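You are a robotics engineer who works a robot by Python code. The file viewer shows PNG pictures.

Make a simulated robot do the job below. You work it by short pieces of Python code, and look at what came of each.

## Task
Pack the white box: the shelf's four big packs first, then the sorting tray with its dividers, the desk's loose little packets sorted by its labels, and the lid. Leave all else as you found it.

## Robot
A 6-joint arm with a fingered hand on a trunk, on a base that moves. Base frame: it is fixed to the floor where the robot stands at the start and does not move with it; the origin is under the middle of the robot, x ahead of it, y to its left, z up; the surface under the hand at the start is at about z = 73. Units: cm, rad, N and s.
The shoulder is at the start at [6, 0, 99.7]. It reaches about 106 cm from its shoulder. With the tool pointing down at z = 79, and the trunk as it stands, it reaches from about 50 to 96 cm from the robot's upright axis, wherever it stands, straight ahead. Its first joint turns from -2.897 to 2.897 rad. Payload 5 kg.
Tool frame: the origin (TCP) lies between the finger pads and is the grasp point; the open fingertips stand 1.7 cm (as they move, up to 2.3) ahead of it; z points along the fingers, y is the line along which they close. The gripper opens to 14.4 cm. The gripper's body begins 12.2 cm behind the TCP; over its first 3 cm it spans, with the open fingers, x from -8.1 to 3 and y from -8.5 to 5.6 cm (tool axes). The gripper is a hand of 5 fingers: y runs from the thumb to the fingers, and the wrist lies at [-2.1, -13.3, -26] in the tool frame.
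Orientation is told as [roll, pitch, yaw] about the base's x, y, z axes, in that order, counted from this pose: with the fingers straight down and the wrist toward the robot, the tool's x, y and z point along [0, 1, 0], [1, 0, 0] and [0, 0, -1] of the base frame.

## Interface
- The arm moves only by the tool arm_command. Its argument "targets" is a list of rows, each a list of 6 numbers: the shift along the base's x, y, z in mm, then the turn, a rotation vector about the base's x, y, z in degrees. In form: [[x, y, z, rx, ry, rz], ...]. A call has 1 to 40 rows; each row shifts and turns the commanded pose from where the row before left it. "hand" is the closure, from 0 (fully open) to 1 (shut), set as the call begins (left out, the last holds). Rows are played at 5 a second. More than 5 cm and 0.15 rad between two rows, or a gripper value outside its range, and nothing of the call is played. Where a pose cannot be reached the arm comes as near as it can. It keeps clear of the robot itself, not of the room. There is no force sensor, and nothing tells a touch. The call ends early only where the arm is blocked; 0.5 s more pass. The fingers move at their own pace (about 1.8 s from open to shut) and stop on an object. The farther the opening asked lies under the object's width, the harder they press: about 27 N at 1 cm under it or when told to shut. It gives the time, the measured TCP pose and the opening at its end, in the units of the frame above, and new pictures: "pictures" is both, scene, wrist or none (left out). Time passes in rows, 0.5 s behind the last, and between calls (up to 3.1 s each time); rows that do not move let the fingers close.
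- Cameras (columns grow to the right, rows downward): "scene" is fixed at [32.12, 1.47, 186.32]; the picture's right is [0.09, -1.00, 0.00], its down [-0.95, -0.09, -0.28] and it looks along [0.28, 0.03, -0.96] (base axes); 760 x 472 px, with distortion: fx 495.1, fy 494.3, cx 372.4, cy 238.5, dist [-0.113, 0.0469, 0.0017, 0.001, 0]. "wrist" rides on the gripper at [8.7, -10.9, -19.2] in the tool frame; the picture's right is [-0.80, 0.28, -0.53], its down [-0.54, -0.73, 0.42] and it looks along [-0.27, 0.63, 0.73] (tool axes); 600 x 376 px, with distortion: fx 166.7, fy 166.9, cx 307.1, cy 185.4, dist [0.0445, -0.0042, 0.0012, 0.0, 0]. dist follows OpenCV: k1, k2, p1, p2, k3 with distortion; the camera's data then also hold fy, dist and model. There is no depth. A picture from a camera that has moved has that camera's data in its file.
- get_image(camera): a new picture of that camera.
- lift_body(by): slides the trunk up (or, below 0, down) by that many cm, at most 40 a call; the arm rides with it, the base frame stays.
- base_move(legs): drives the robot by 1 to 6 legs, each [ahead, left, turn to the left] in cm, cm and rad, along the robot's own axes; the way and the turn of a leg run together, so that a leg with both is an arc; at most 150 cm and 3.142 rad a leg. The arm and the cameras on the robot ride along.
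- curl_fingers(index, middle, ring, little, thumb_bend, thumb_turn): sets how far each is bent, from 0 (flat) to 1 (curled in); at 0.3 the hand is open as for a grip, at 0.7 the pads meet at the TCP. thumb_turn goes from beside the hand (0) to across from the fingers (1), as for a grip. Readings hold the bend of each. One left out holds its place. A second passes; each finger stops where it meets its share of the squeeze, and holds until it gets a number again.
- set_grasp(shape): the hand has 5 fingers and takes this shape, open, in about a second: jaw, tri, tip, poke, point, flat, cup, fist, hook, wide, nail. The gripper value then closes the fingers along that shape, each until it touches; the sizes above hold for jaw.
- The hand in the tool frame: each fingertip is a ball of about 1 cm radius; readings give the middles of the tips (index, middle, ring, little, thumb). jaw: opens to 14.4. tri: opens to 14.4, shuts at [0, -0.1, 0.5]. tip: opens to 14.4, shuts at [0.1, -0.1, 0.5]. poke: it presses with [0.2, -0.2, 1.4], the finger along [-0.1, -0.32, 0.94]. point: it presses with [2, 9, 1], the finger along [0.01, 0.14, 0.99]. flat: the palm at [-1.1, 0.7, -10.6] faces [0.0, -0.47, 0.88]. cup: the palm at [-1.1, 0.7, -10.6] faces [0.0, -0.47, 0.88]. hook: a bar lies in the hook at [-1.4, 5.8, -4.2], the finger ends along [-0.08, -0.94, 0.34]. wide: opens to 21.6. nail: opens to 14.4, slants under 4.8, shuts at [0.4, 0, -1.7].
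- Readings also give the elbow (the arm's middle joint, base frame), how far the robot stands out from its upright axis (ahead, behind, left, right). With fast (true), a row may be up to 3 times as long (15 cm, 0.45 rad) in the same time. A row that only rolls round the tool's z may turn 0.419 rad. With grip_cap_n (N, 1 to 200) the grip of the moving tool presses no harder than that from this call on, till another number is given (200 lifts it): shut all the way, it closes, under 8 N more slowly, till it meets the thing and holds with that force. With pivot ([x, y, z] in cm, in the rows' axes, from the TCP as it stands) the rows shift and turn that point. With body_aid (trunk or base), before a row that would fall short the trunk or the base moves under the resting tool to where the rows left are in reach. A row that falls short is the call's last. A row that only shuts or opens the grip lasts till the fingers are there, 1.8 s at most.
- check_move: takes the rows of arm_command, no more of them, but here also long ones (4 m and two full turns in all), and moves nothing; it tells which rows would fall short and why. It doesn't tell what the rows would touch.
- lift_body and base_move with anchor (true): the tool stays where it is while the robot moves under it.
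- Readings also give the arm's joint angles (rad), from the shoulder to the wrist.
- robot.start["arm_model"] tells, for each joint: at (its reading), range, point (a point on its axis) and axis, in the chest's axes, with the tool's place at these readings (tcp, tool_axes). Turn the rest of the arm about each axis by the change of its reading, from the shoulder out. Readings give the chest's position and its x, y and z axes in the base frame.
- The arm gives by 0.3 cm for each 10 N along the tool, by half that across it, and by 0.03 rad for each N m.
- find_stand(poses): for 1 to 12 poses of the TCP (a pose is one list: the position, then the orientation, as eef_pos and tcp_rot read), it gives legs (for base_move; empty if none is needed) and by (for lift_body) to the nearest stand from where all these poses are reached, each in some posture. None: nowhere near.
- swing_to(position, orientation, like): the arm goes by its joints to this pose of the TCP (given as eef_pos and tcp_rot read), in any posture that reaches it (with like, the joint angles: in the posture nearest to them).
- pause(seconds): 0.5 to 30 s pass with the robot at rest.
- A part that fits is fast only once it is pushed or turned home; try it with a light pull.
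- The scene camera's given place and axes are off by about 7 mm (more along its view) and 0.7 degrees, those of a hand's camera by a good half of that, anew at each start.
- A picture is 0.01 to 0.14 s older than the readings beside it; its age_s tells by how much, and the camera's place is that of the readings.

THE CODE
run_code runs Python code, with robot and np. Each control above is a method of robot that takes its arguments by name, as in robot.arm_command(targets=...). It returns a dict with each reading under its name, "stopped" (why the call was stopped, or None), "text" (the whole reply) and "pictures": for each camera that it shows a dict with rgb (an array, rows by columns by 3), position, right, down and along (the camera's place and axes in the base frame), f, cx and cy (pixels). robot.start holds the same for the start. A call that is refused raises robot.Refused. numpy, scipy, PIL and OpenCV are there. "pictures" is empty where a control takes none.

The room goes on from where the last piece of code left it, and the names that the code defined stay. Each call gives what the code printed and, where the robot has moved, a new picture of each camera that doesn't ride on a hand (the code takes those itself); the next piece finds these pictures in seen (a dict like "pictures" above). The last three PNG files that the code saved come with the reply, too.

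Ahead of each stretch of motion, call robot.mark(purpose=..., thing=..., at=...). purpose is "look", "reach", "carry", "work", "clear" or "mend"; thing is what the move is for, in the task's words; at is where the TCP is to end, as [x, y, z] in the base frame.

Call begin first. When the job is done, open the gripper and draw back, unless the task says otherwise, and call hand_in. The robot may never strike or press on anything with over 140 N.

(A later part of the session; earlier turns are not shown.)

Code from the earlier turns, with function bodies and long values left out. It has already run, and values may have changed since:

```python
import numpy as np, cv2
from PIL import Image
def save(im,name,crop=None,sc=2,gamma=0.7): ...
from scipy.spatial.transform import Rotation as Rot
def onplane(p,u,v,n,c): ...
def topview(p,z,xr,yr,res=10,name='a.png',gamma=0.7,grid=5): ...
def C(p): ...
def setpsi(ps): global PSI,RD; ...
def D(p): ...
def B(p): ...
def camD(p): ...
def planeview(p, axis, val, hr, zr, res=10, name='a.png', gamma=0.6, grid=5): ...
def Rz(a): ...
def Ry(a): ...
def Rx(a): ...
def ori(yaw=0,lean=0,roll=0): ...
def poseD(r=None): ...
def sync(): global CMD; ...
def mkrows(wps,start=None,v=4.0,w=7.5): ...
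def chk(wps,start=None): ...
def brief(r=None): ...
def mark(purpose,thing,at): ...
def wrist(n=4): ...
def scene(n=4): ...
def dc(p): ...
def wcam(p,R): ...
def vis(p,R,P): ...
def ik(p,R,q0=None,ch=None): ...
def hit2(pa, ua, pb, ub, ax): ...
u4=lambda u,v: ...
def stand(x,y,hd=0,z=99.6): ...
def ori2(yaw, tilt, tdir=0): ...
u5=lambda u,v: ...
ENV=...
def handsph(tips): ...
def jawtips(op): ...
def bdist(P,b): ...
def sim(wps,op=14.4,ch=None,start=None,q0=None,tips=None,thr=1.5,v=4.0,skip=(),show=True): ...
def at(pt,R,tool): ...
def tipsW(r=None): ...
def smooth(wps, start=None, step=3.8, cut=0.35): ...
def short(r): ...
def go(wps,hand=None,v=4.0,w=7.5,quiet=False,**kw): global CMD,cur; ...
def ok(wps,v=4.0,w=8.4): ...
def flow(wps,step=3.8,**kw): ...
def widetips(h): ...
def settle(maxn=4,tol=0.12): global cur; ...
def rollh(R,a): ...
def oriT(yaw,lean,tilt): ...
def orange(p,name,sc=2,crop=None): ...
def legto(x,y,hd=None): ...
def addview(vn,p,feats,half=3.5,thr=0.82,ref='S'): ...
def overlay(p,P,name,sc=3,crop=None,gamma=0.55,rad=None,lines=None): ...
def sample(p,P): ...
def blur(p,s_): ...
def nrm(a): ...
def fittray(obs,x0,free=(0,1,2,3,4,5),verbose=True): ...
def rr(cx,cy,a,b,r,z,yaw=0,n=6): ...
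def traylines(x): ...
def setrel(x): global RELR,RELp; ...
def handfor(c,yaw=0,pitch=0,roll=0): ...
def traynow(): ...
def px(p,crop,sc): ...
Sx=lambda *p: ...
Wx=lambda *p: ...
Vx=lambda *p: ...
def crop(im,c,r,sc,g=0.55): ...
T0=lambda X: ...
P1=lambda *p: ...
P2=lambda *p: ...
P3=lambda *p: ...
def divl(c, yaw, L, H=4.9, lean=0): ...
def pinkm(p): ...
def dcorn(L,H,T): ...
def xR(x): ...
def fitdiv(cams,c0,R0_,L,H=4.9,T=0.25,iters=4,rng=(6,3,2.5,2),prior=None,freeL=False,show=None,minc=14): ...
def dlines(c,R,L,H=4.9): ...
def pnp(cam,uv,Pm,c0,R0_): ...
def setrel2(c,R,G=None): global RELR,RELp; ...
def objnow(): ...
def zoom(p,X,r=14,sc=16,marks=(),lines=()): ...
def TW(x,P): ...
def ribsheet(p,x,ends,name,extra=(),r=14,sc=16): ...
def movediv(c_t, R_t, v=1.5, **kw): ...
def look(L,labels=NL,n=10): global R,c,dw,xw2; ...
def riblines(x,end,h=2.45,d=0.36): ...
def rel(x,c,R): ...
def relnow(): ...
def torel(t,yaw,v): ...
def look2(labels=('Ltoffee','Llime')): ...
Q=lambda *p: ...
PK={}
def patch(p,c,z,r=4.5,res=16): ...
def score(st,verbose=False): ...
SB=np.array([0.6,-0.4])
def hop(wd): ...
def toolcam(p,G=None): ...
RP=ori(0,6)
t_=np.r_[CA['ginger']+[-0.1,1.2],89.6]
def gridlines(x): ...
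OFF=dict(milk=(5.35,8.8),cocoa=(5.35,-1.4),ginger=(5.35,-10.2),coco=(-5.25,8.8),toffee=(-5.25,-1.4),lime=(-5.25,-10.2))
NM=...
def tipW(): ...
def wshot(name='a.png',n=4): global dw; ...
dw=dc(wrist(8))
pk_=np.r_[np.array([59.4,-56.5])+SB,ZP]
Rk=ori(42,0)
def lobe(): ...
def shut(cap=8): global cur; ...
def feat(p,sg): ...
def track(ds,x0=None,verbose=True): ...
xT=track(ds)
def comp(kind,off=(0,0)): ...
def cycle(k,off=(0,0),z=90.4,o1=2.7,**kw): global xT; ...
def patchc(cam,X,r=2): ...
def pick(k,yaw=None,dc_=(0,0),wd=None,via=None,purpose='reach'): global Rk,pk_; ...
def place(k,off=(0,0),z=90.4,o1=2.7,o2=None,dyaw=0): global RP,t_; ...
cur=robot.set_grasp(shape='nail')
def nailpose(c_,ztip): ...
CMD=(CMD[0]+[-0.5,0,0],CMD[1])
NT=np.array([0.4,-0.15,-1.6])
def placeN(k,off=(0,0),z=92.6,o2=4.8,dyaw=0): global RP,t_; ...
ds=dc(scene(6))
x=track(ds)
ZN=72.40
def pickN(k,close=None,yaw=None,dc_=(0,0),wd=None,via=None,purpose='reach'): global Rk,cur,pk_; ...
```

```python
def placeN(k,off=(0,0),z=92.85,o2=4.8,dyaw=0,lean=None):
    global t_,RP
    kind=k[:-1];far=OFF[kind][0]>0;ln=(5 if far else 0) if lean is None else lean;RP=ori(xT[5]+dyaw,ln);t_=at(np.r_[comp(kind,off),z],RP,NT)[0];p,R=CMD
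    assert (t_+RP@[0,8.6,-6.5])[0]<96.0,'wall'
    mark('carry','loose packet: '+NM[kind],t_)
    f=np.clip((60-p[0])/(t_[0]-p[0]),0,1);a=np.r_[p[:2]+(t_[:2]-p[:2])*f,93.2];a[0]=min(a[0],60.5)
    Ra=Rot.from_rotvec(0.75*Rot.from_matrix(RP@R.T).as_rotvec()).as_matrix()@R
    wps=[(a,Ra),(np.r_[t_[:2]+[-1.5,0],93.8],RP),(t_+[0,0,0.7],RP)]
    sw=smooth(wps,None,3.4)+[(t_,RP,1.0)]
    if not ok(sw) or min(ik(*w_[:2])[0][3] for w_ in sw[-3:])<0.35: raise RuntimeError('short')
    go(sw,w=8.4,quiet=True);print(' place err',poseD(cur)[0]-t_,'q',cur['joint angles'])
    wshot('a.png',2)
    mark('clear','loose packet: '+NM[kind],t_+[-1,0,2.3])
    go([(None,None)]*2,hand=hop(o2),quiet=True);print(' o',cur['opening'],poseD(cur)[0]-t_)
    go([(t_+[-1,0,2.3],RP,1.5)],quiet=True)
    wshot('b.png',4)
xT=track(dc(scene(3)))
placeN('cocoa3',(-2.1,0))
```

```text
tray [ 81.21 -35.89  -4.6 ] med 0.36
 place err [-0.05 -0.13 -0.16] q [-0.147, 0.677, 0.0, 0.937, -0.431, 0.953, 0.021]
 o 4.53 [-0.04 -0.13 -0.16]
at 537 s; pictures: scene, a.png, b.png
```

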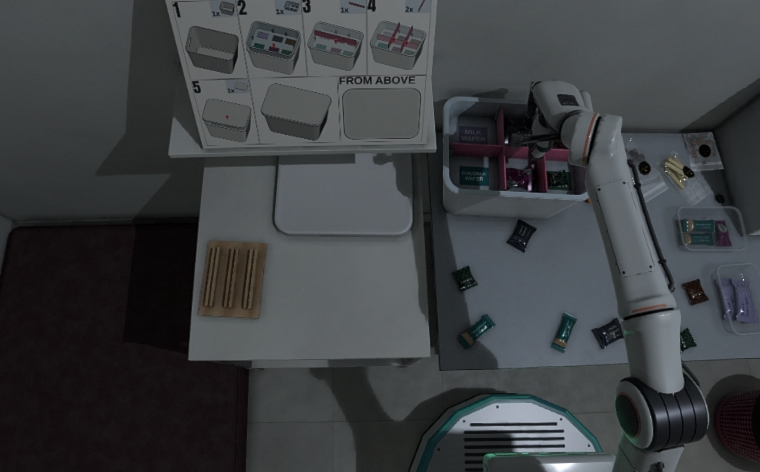

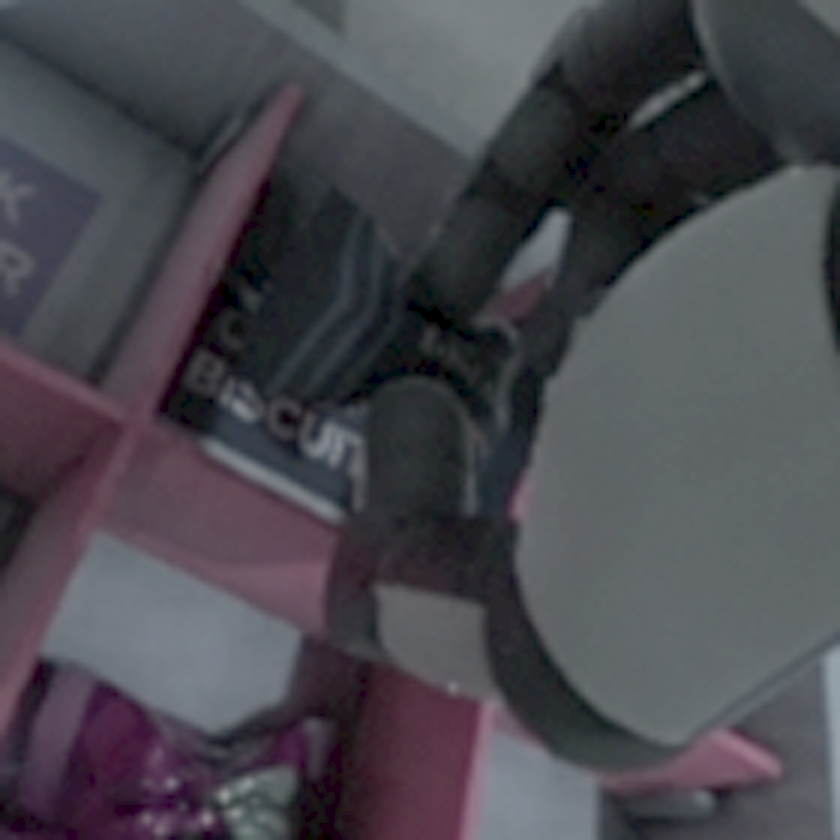

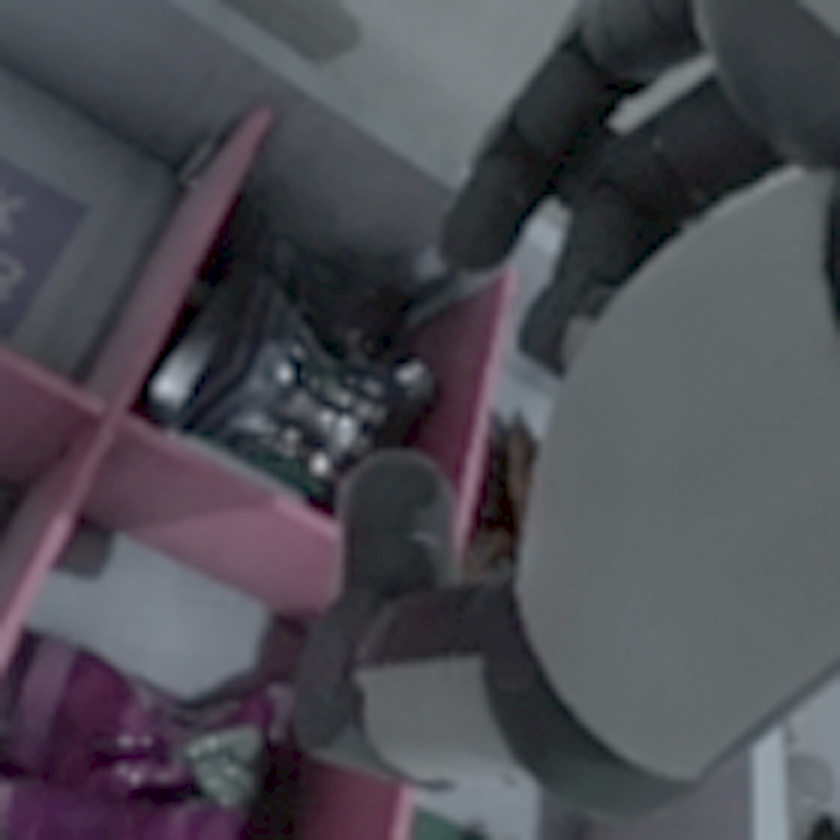

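```python
def heldN():
    p,R=poseD(cur)
    a=patchc(dw,p+R@[2.2,-0.5,-1.5],1);b=patchc(dw,pk_*[1,1,0]+[0,0,73.7]+R@[2.2,-0.5,0],1)
    col=lambda x:np.linalg.norm(x/x.sum()-np.array([.29,.34,.37]))
    held=(a.mean()<18 or col(a)>0.045) and b.mean()>24 and col(b)<0.03
    print(' lobe',a.round(),'desk spot',b.round(),'held',held);return held
def cycleN(k,close,off=(0,0),z=92.85,lean=None,dyaw=0,**kw):
    global xT
    pickN(k,close,**kw)
    if heldN():
        x=track(dc(scene(3)))
        if np.linalg.norm(x[:2]-xT[:2])<1.5 and abs(x[5]-xT[5])<3: xT=x
        else: raise RuntimeError('tray moved?')
        placeN(k,off,z,lean=lean,dyaw=dyaw)
cycleN('cocoa4',2.3,(1.0,0),93.1,9)
```

```text
cocoa4 err [ 0.08 -0.24 -0.46] q [0.576, -0.075, 0.0, 2.377, 0.712, 0.805, -1.906] open 4.53
 down [0.25 0.04 0.02] [[46.36, -57.89, 74.14], [40.04, -60.52, 74.22]]
 closed 2.28 [[44.59, -58.22, 73.94], [40.84, -59.97, 74.08]]
 up 1.83
 lobe [ 7. 10. 12.] desk spot [31. 36. 39.] held True
tray [ 81.22 -35.86  -4.58] med 0.34
 place err [ 0.04 -0.14  0.01] q [-0.141, 0.742, 0.0, 0.848, -0.424, 0.899, 0.03]
 o 4.51 [ 0.09 -0.18  0.06]
at 552 s; pictures: scene, c.png, a.png, b.png
```

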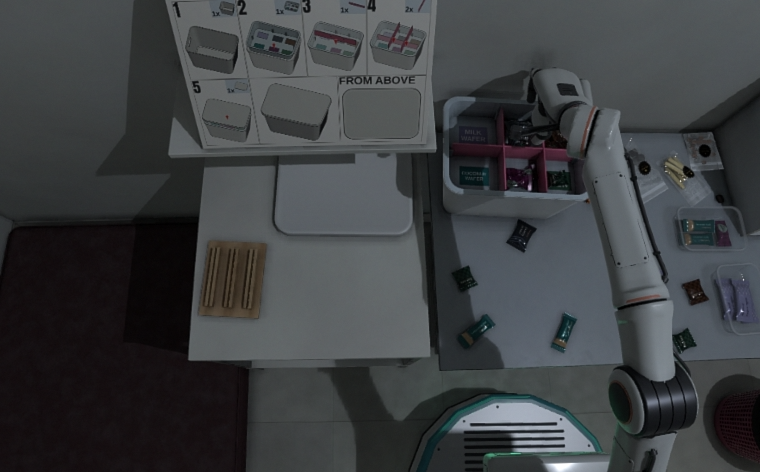

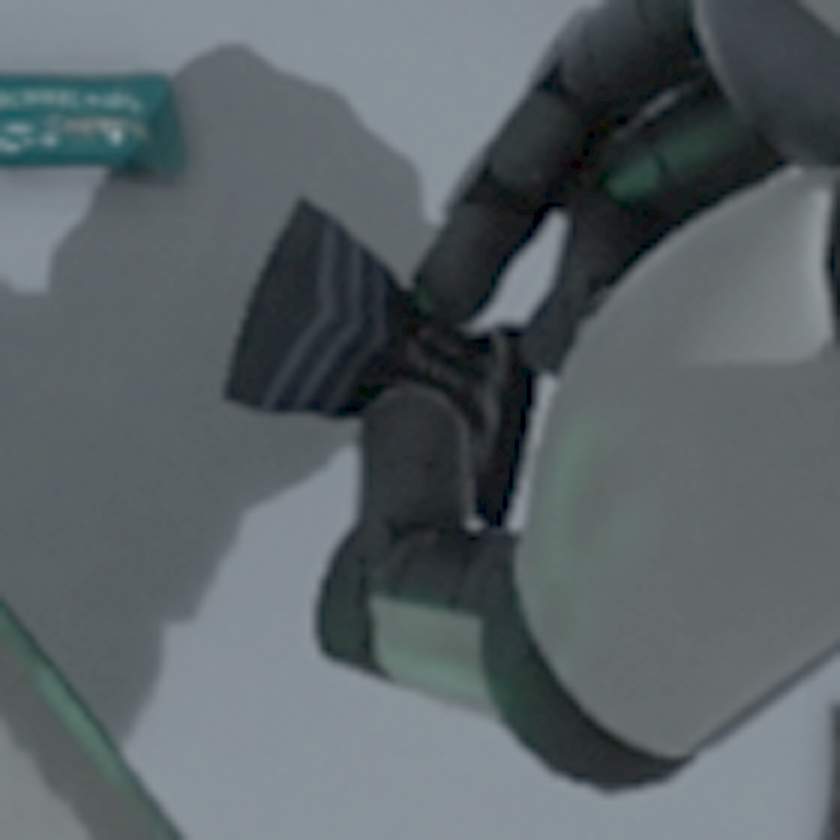

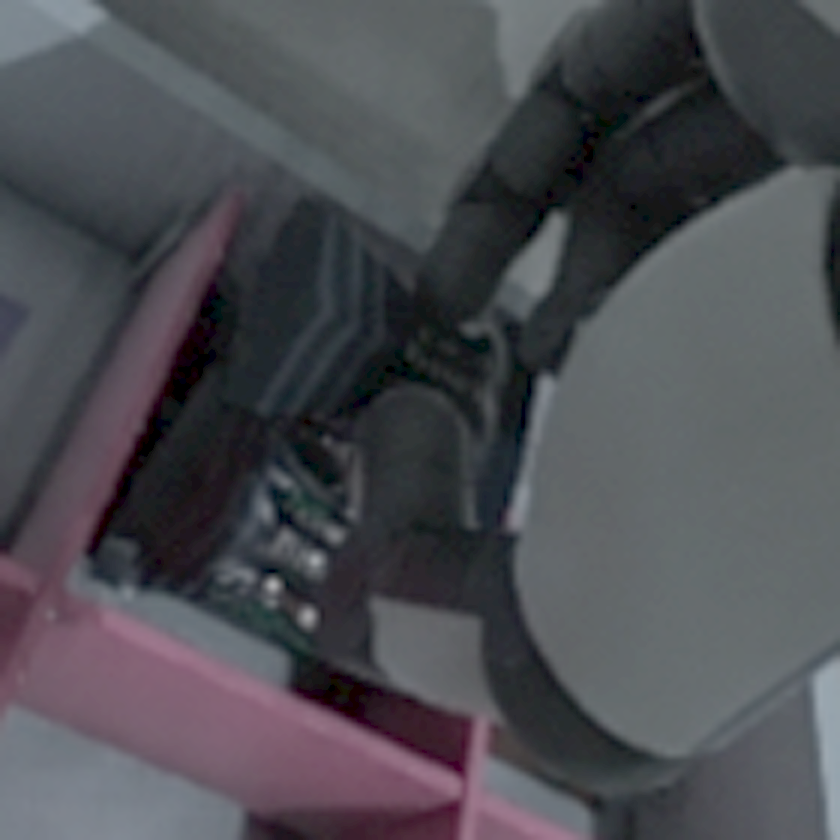

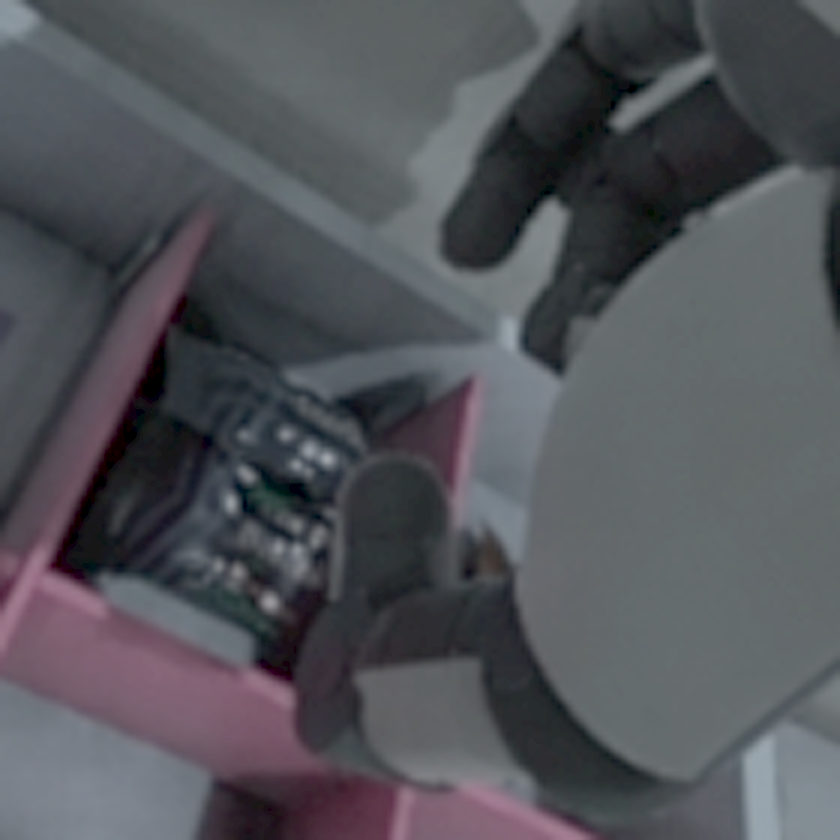

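```python
cycleN('lime3',2.2,(-1.9,-0.8),93.05)
```

```text
lime3 err [ 0.39  0.13 -0.28] q [0.93, 0.187, 0.0, 2.061, 0.543, 1.058, -2.126] open 4.51
 down [ 0.01 -0.05 -0.04] [[43.79, -76.04, 74.05], [37.27, -78.5, 74.13]]
 closed 2.08 [[42.29, -76.42, 73.99], [38.72, -77.9, 74.2]]
 up 1.96
 lobe [15. 19. 17.] desk spot [34. 40. 43.] held True
tray [ 81.22 -35.86  -4.54] med 0.36
 place err [ 0.18  0.04 -0.17] q [-0.01, 0.36, 0.0, 1.381, -0.281, 0.892, -0.152]
 o 4.43 [-0.02 -0.05 -0.3 ]
at 568 s; pictures: scene, c.png, a.png, b.png
```

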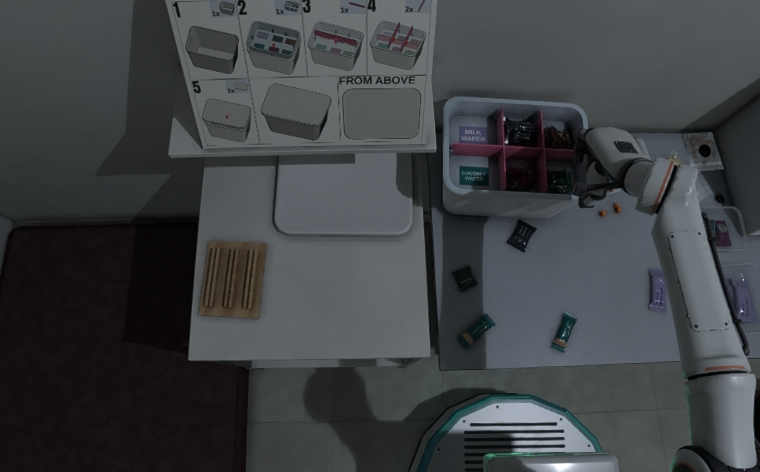

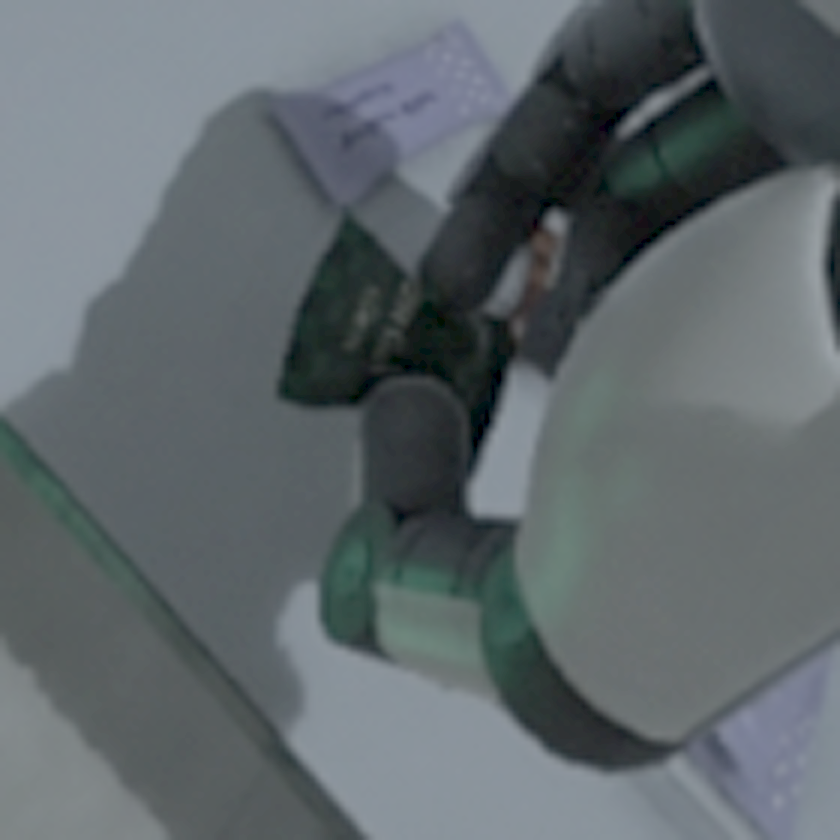

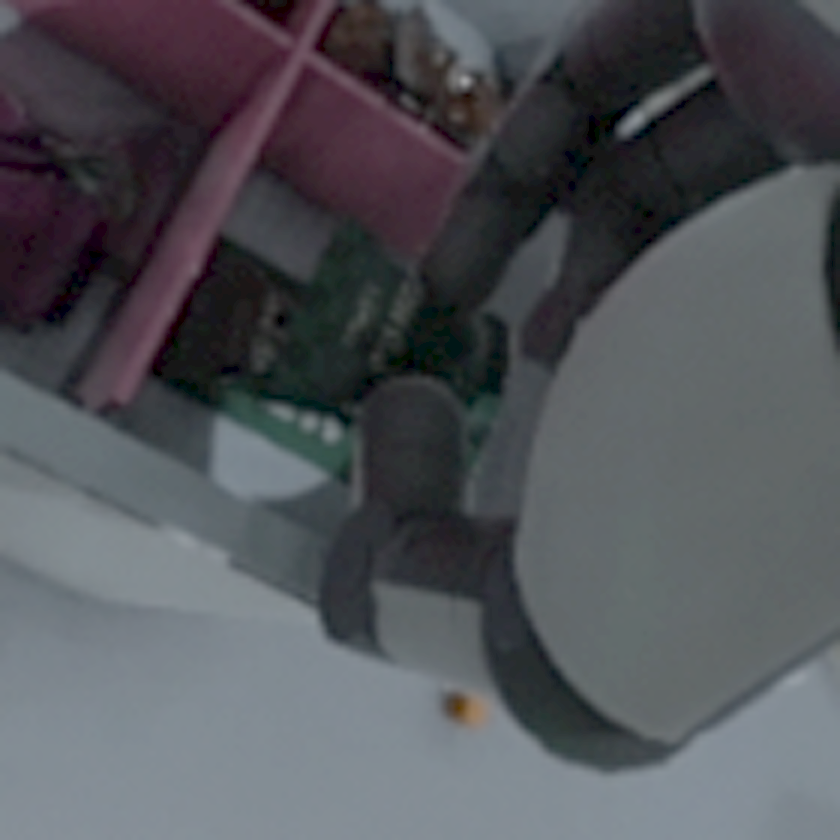

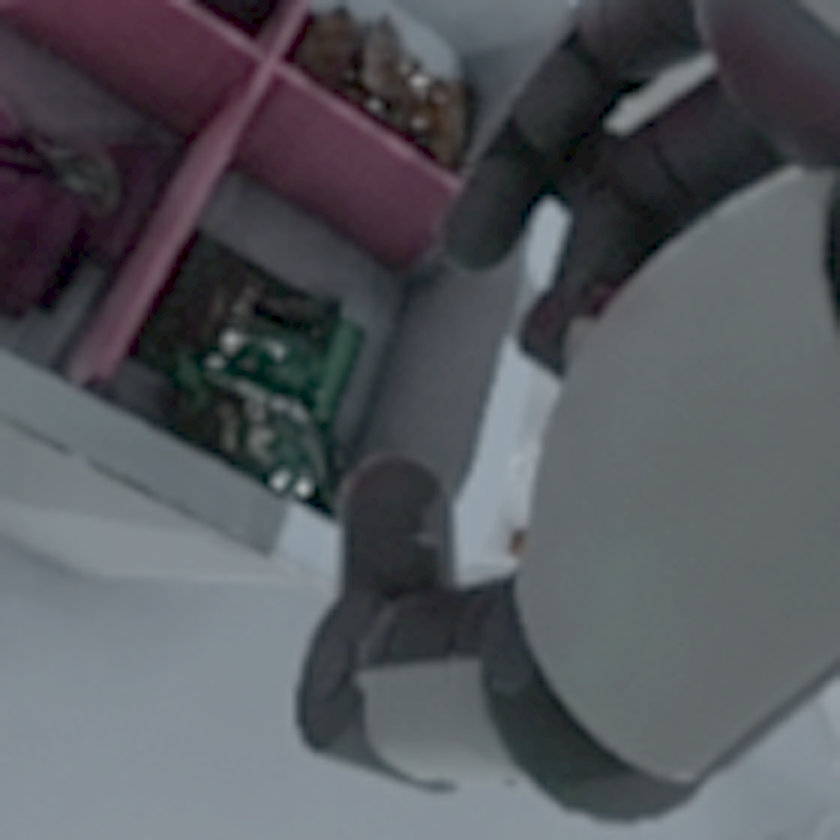

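```python
print(ENV['tub2'],ENV['tub1'])
pickN('milk1',2.3,yaw=-96)
dwm=dw
```

```text
(41, 58, -99.9, -88, 73, 77.8) (62, 73, -95, -79, 73, 77.8)
milk1 err [ 0.34 -0.1  -0.23] q [0.225, 0.305, 0.0, 1.899, -1.103, 1.159, 1.569] open 4.43
 down [0.09 0.01 0.02] [[52.24, -76.5, 74.11], [53.04, -69.63, 74.11]]
 closed 2.57 [[52.53, -75.2, 73.87], [52.9, -70.87, 74.04]]
 up 1.85
at 575 s; pictures: scene, a.png, b.png, c.png
```

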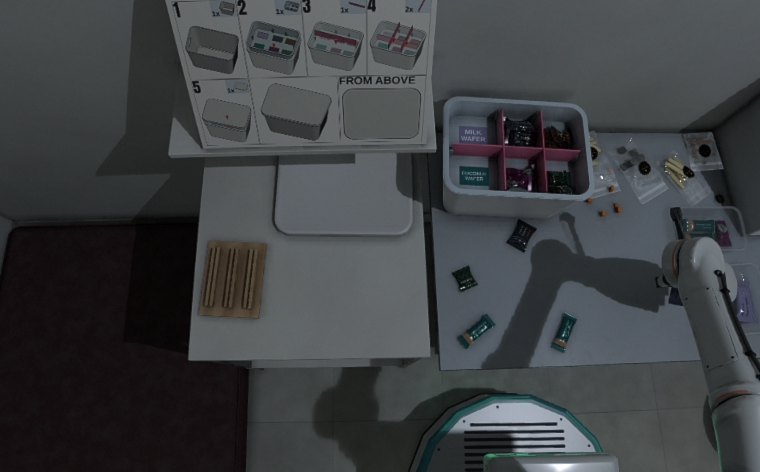

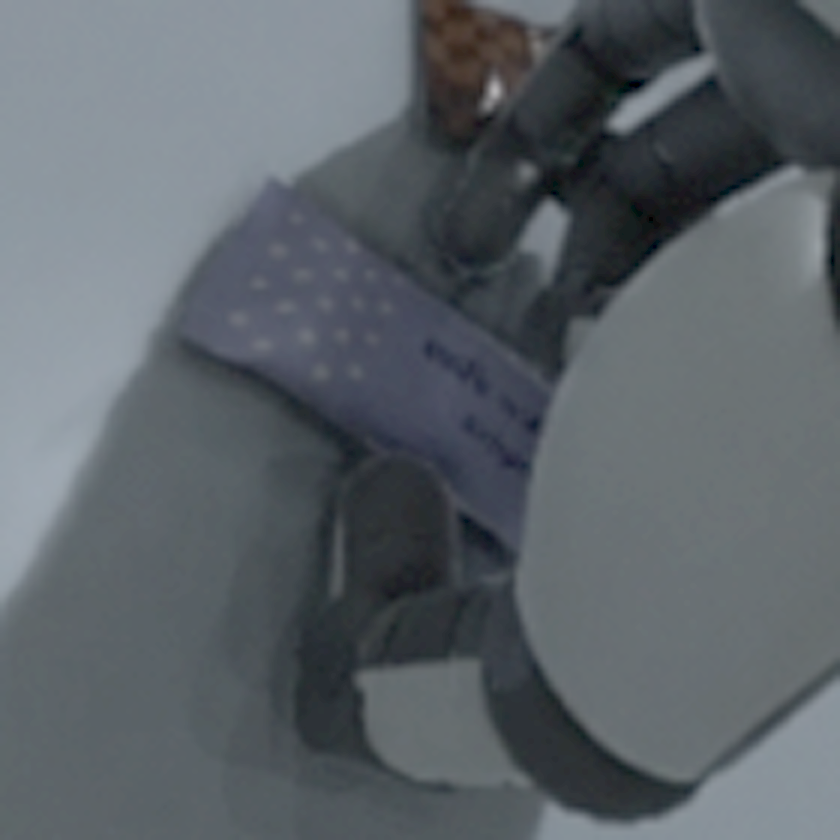

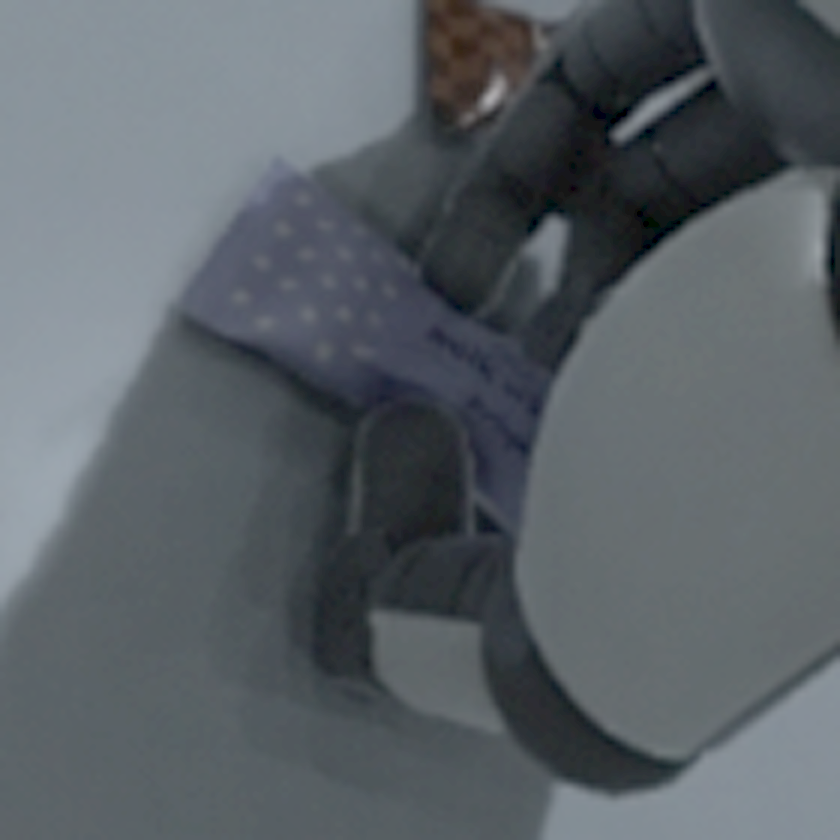

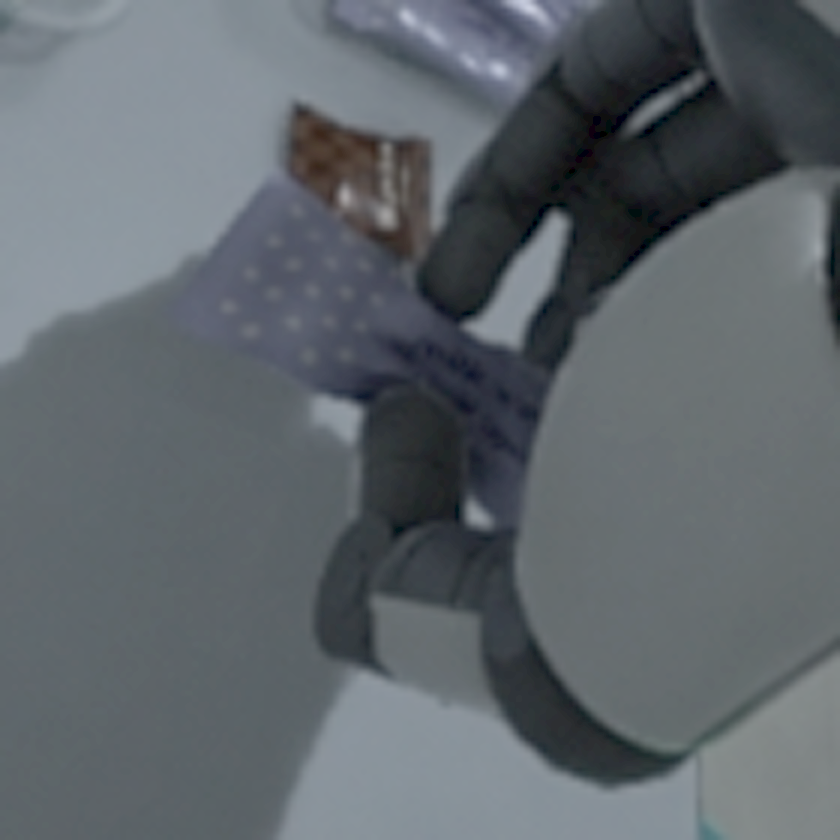

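```python
tc=toolcam(dw);print([onplane(tc,*px(p_,(240,160),6),(0,0,1),-1.1) for p_ in((278,178),(175,325))])
xT=track(dc(scene(3)))
placeN('milk1',(-1.0,0.1),92.85,lean=6)
```

```text
[array([ 4.94,  2.01, -1.1 ]), array([ 5.48, -2.23, -1.1 ])]
tray [ 81.22 -35.86  -4.55] med 0.35
 place err [-0.06 -0.05 -0.27] q [-0.29, 0.85, 0.0, 0.651, -0.578, 1.103, 0.122]
 o 4.56 [-0.07 -0.04 -0.26]
at 583 s; pictures: scene, a.png, b.png
```

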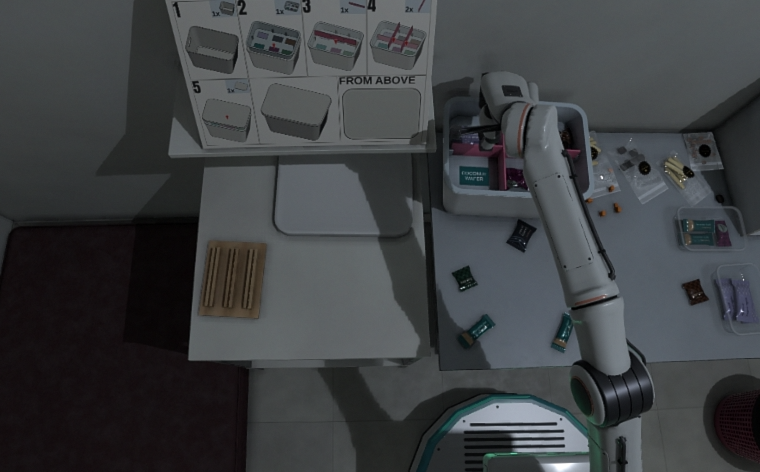

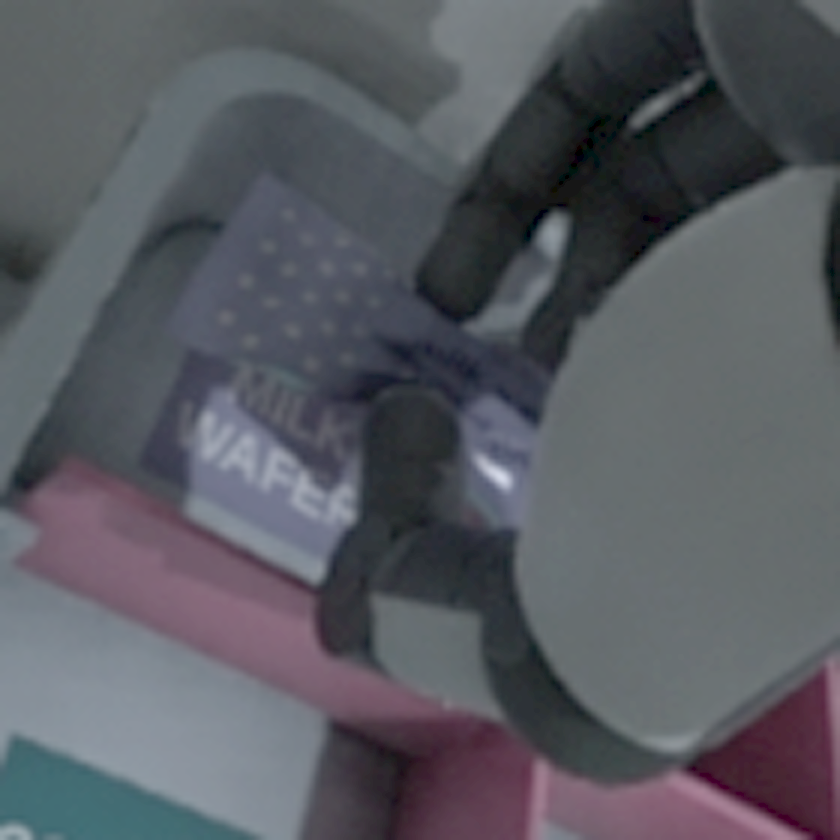

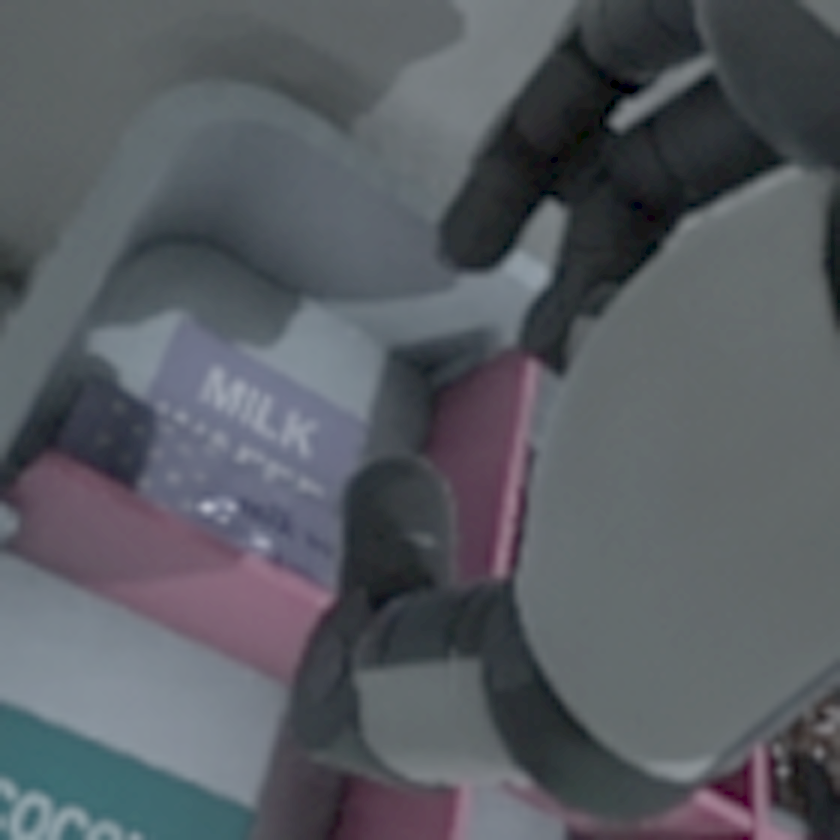

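```python
import inspect
print(PK)
print(xT, SB, ZN, NT)
brief()
```

```text
{'lime1': {'c': array([ 56.1 , -25.56]), 'L': np.float64(4.883966113723557), 'W': np.float64(4.48086208223373), 'yaw': np.float64(-68.68875157418424), 'P': array([[ 57.5 , -22.65],
       [ 59.25, -26.7 ],
       [ 54.7 , -28.55],
       [ 52.95, -24.35]])}, 'cocoa1': {'c': array([ 66.4 , -40.25]), 'L': np.float64(6.919898843191274), 'W': np.float64(4.839938016132028), 'yaw': 58, 'P': array([[ 66.4 , -36.3 ],
       [ 72.1 , -40.15],
       [ 69.5 , -44.2 ],
       [ 63.7 , -40.35]])}, 'toffee1': {'c': array([ 59.76, -42.68]), 'L': np.float64(7.002187158309895), 'W': np.float64(3.476438551161229), 'yaw': np.float64(-1.4320961841646493), 'P': array([[ 61.6 , -39.2 ],
       [ 61.4 , -46.25],
       [ 57.95, -46.1 ],
       [ 58.1 , -39.15]])}, 'ginger1': {'c': array([ 62.23, -55.11]), 'L': np.float64(5.302888363901317), 'W': np.float64(4.910002545824186), 'yaw': np.float64(24.51101964972578), 'P': array([[ 63.35, -51.65],
       [ 65.55, -56.5 ],
       [ 61.1 , -58.55],
       [ 58.9 , -53.75]])}, 'cocoa2': {'c': array([ 50.7, -40.8]), 'L': np.float64(7.020416654301939), 'W': np.float64(4.830243265095455), 'yaw': 45, 'P': array([[ 48.9 , -35.1 ],
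       [ 54.2 , -39.7 ],
       [ 51.15, -43.4 ],
       [ 45.8 , -38.85]])}, 'coco1': {'c': array([ 43.8 , -27.42]), 'L': np.float64(8.730692985095741), 'W': np.float64(3.220248437620924), 'yaw': np.float64(36.14799590061054), 'P': array([[ 42.6 , -22.95],
       [ 47.6 , -30.  ],
       [ 45.15, -31.9 ],
       [ 39.85, -24.85]])}, 'coco2': {'c': array([ 42.79, -47.91]), 'L': np.float64(8.78101645596909), 'W': np.float64(3.1727354128574916), 'yaw': np.float64(61.61085899054592), 'P': array([[ 39.65, -44.45],
       [ 47.55, -48.65],
       [ 45.75, -51.35],
       [ 38.2 , -47.2 ]])}, 'toffee2': {'c': array([ 52.79, -52.66]), 'L': np.float64(6.7254182026101565), 'W': np.float64(3.725083891672775), 'yaw': np.float64(89.36104010100837), 'P': array([[ 56.1 , -50.85],
       [ 56.2 , -54.55],
       [ 49.4 , -54.5 ],
       [ 49.45, -50.75]])}, 'lime2': {'c': array([ 53.62, -58.04]), 'L': np.float64(4.922207330050205), 'W': np.float64(4.37842722904013), 'yaw': np.float64(28.517560226477627), 'P': array([[ 54.35, -54.8 ],
       [ 56.7 , -59.1 ],
       [ 52.9 , -61.3 ],
       [ 50.55, -56.95]])}, 'ginger2': {'c': array([ 55.12, -63.79]), 'L': np.float64(5.377557531073005), 'W': np.float64(4.890104804602864), 'yaw': np.float64(-8.017093073655332), 'P': array([[ 57.9 , -61.4 ],
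       [ 57.2 , -66.8 ],
       [ 52.3 , -66.1 ],
       [ 53.1 , -60.85]])}, 'milk1': {'c': array([ 51.94, -72.65]), 'L': np.float64(10.190099361635292), 'W': np.float64(4.375857058908577), 'yaw': np.float64(83.520100588513), 'P': array([[ 57.25, -71.  ],
       [ 56.75, -75.45],
       [ 46.65, -74.2 ],
       [ 47.1 , -69.95]])}, 'cocoa3': {'c': array([ 45.66, -66.1 ]), 'L': np.float64(6.931314810337213), 'W': np.float64(4.93792719670916), 'yaw': np.float64(-13.134022306396318), 'P': array([[ 48.8 , -63.25],
       [ 47.35, -70.  ],
       [ 42.4 , -68.95],
       [ 44.1 , -62.2 ]])}, 'cocoa4': {'c': array([ 42.34, -58.85]), 'L': np.float64(7.002008640383128), 'W': np.float64(4.861648383007556), 'yaw': np.float64(22.90311560155817), 'P': array([[ 43.25, -54.65],
       [ 45.9 , -61.15],
       [ 41.5 , -63.  ],
       [ 38.7 , -56.6 ]])}, 'ginger3': {'c': array([ 51.41, -82.14]), 'L': np.float64(5.306246319197781), 'W': np.float64(5.038973109672247), 'yaw': np.float64(-74.98163936884933), 'P': array([[ 53.35, -79.05],
       [ 54.6 , -83.85],
       [ 49.5 , -85.3 ],
       [ 48.2 , -80.35]])}, 'lime3': {'c': array([ 39.91, -76.9 ]), 'L': np.float64(5.006558199002588), 'W': np.float64(4.453439681863893), 'yaw': np.float64(20.154211156845548), 'P': array([[ 41.15, -73.75],
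       [ 42.85, -78.5 ],
       [ 38.7 , -80.  ],
       [ 36.95, -75.35]])}}
[ 81.22 -35.86  86.35   0.     0.    -4.55] [ 0.6 -0.4] 72.4 [ 0.4  -0.15 -1.6 ]
t 583.5 tcp [ 86.25 -28.04  93.6 ] err [0.05 0.11 0.03] rot err [0.03 0.38 0.11] open 4.56 q [-0.293, 0.82, 0.0, 0.642, -0.588, 1.148, 0.101] trunk [-29.9, 29.1]
at 583 s; pictures: none, as the robot has not moved
```

```python
S=scene(4);dS=dc(S)
Image.fromarray(S['rgb']).resize((1520,944),Image.LANCZOS).save('s.png')
topview(dS,74.0,(30,75),(-95,-15),res=14,name='a.png');
```

```text
at 583 s; pictures: s.png, a.png
```

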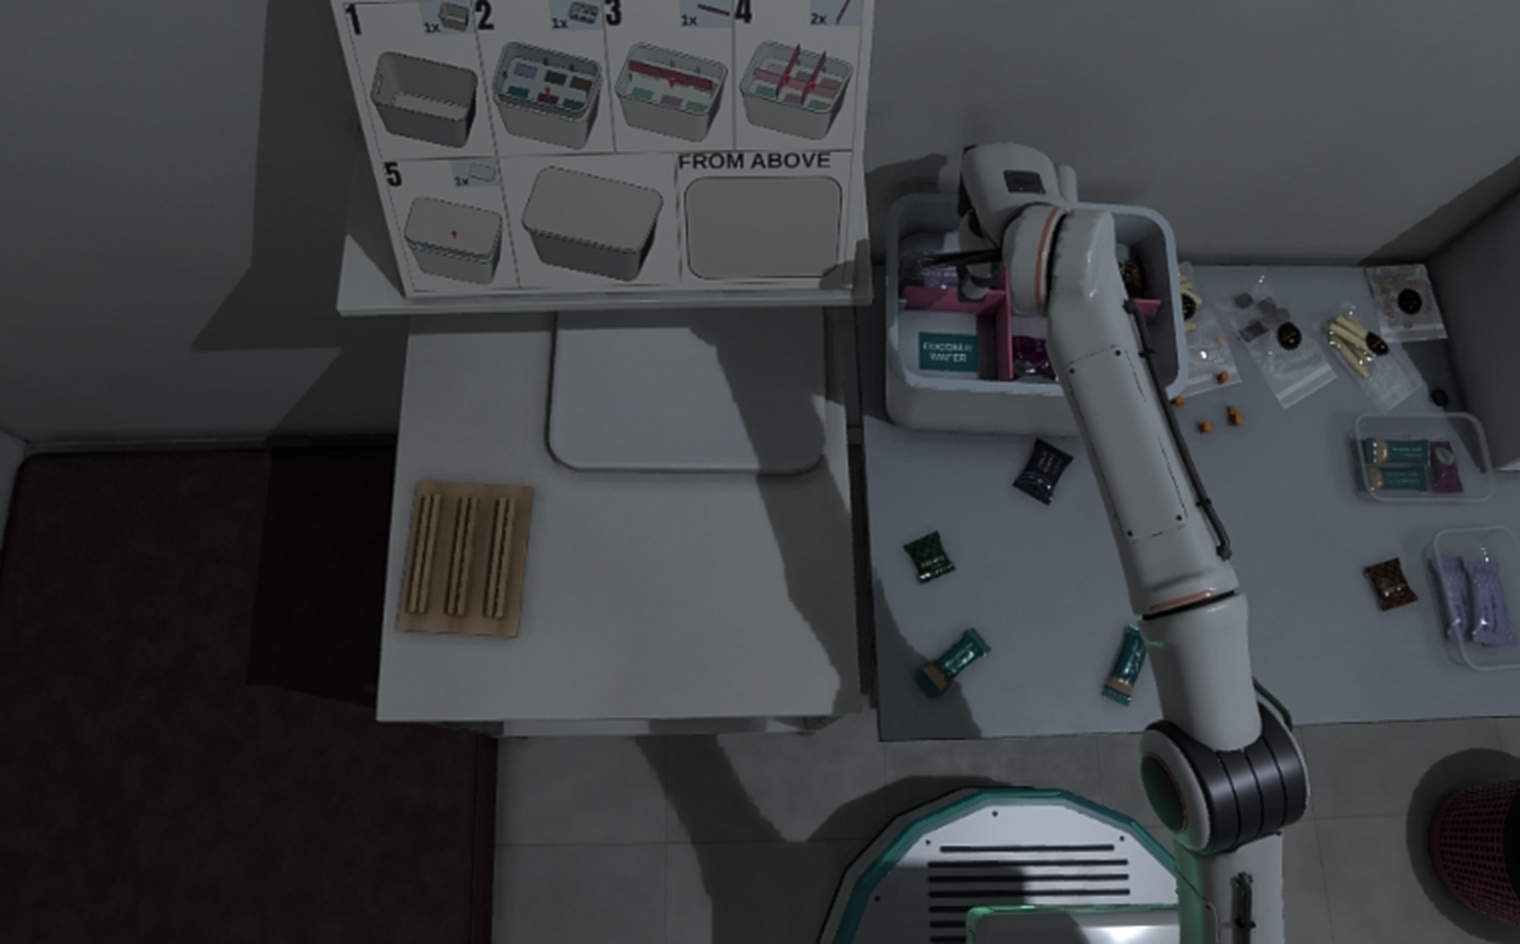

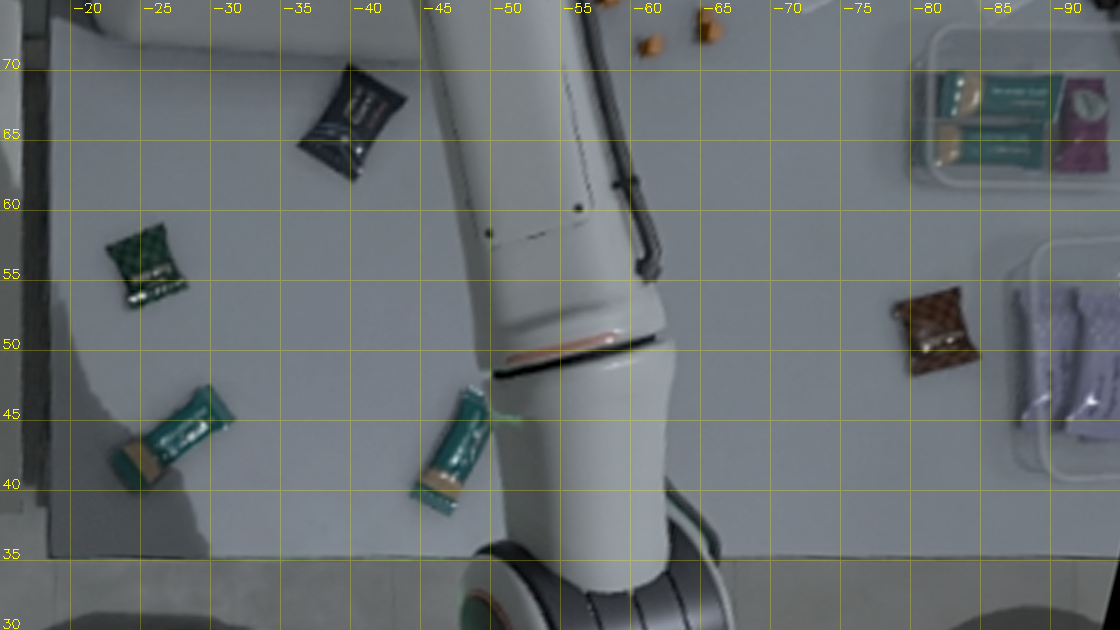

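```python
print(OFF,NM)
dw=dc(wrist(4))
topview(dw,87.5,(66,96),(-56,-16),res=24,name='a.png',gamma=0.5);
overlay(dw,[],'b.png',3,(100,60,560,376),gamma=0.5)
print(poseD(cur), CMD)
```

```text
{'milk': (5.35, 8.8), 'cocoa': (5.35, -1.4), 'ginger': (5.35, -10.2), 'coco': (-5.25, 8.8), 'toffee': (-5.25, -1.4), 'lime': (-5.25, -10.2)} {'milk': 'milk wafer', 'cocoa': 'cocoa biscuit', 'ginger': 'ginger chew', 'coco': 'coconut wafer', 'toffee': 'toffee', 'lime': 'lime chew'}
(array([ 86.25, -28.04,  93.6 ]), array([[ 0.08,  0.99,  0.1 ],
       [ 1.  , -0.08, -0.01],
       [ 0.  ,  0.1 , -1.  ]])) (array([ 86.2 , -28.16,  93.57]), array([[ 0.08,  0.99,  0.1 ],
       [ 1.  , -0.08, -0.01],
       [ 0.  ,  0.1 , -0.99]]))
at 583 s; pictures: a.png, b.png
```

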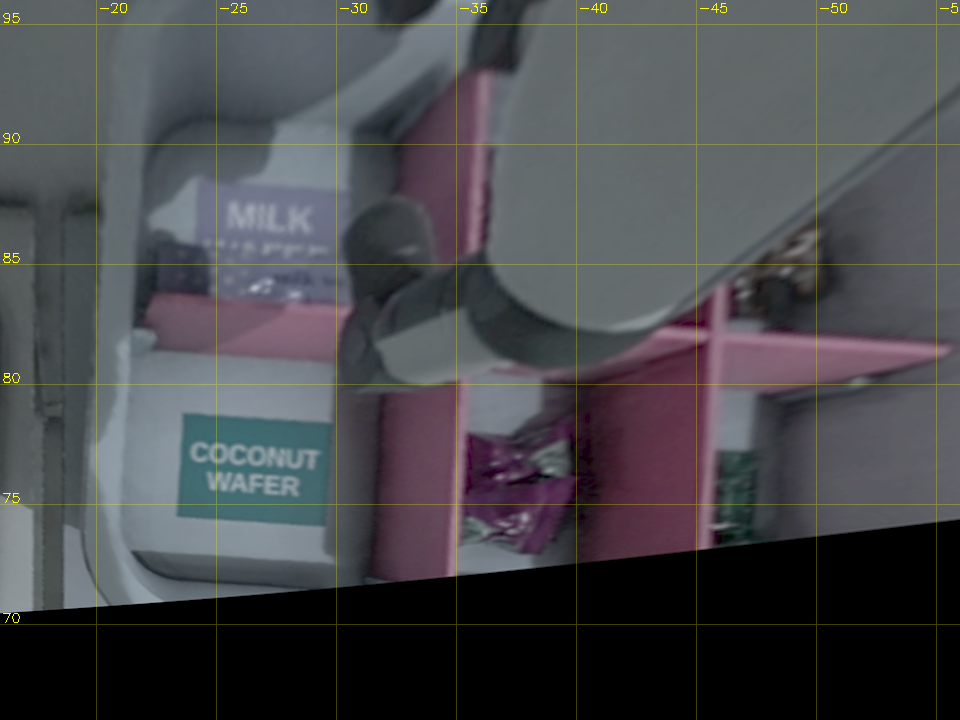

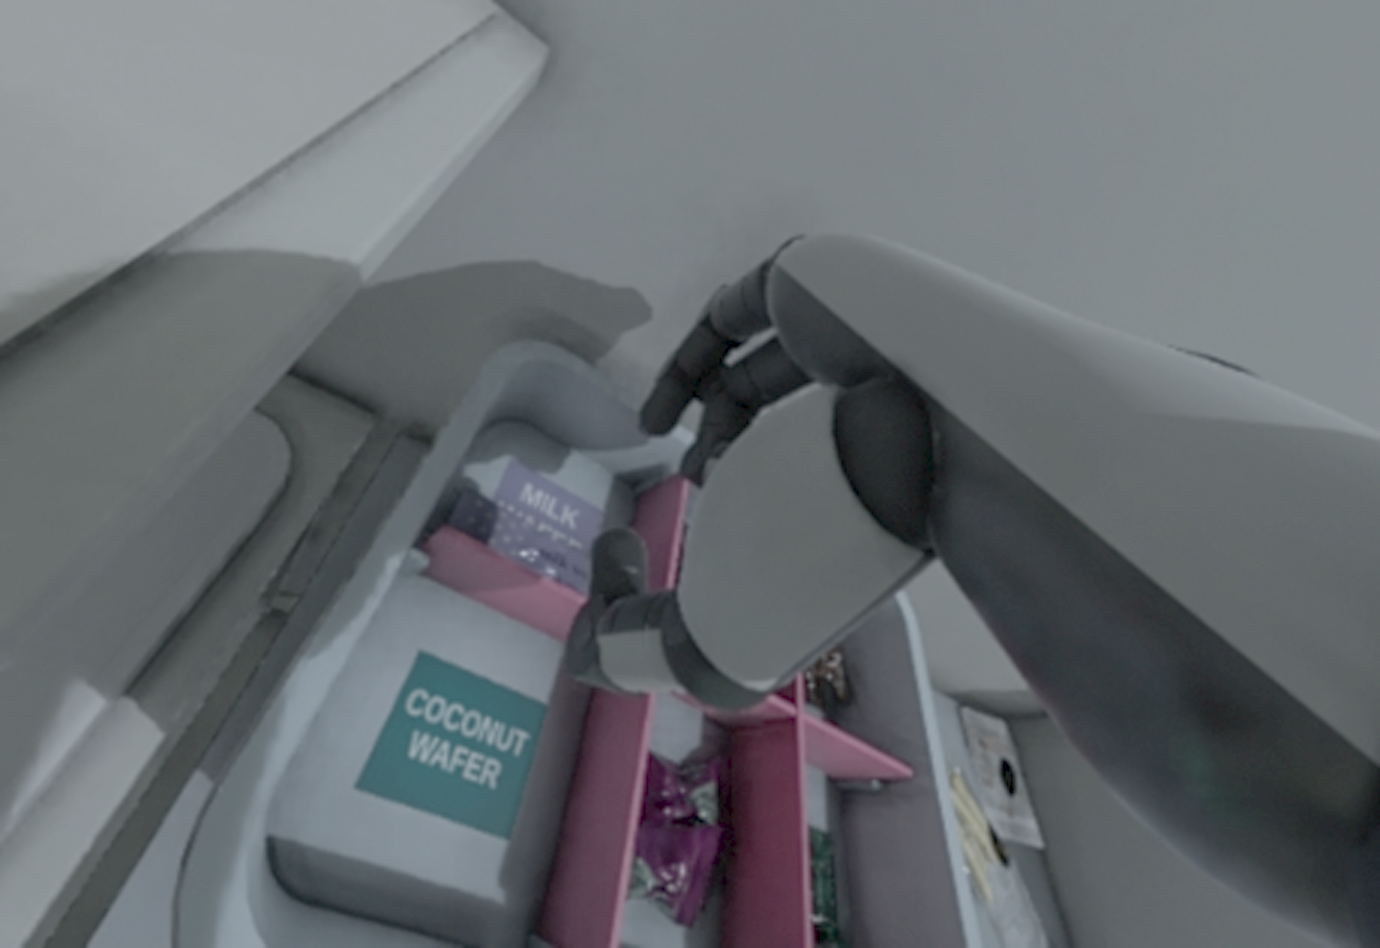

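```python
cycleN('lime1',2.2,off=(2,-0.8),z=93.05)
```

```text
lime1 err [-0.   -0.1  -0.31] q [-0.644, 0.466, 0.0, 1.665, -1.091, 1.496, 1.669] open 4.56
 down [-0.02 -0.15  0.03] [[57.91, -29.42, 74.01], [55.46, -22.9, 74.35]]
 closed 2.62 [[57.69, -28.01, 74.04], [56.04, -24.0, 74.19]]
 up 1.98
 lobe [3. 7. 6.] desk spot [36. 42. 45.] held True
tray [ 81.23 -35.86  -4.65] med 0.4
 place err [ 0.27  0.04 -0.32] q [-0.009, 0.483, 0.0, 1.206, -0.297, 0.951, -0.173]
 o 4.5 [ 0.28  0.07 -0.34]
at 597 s; pictures: scene, c.png, a.png, b.png
```

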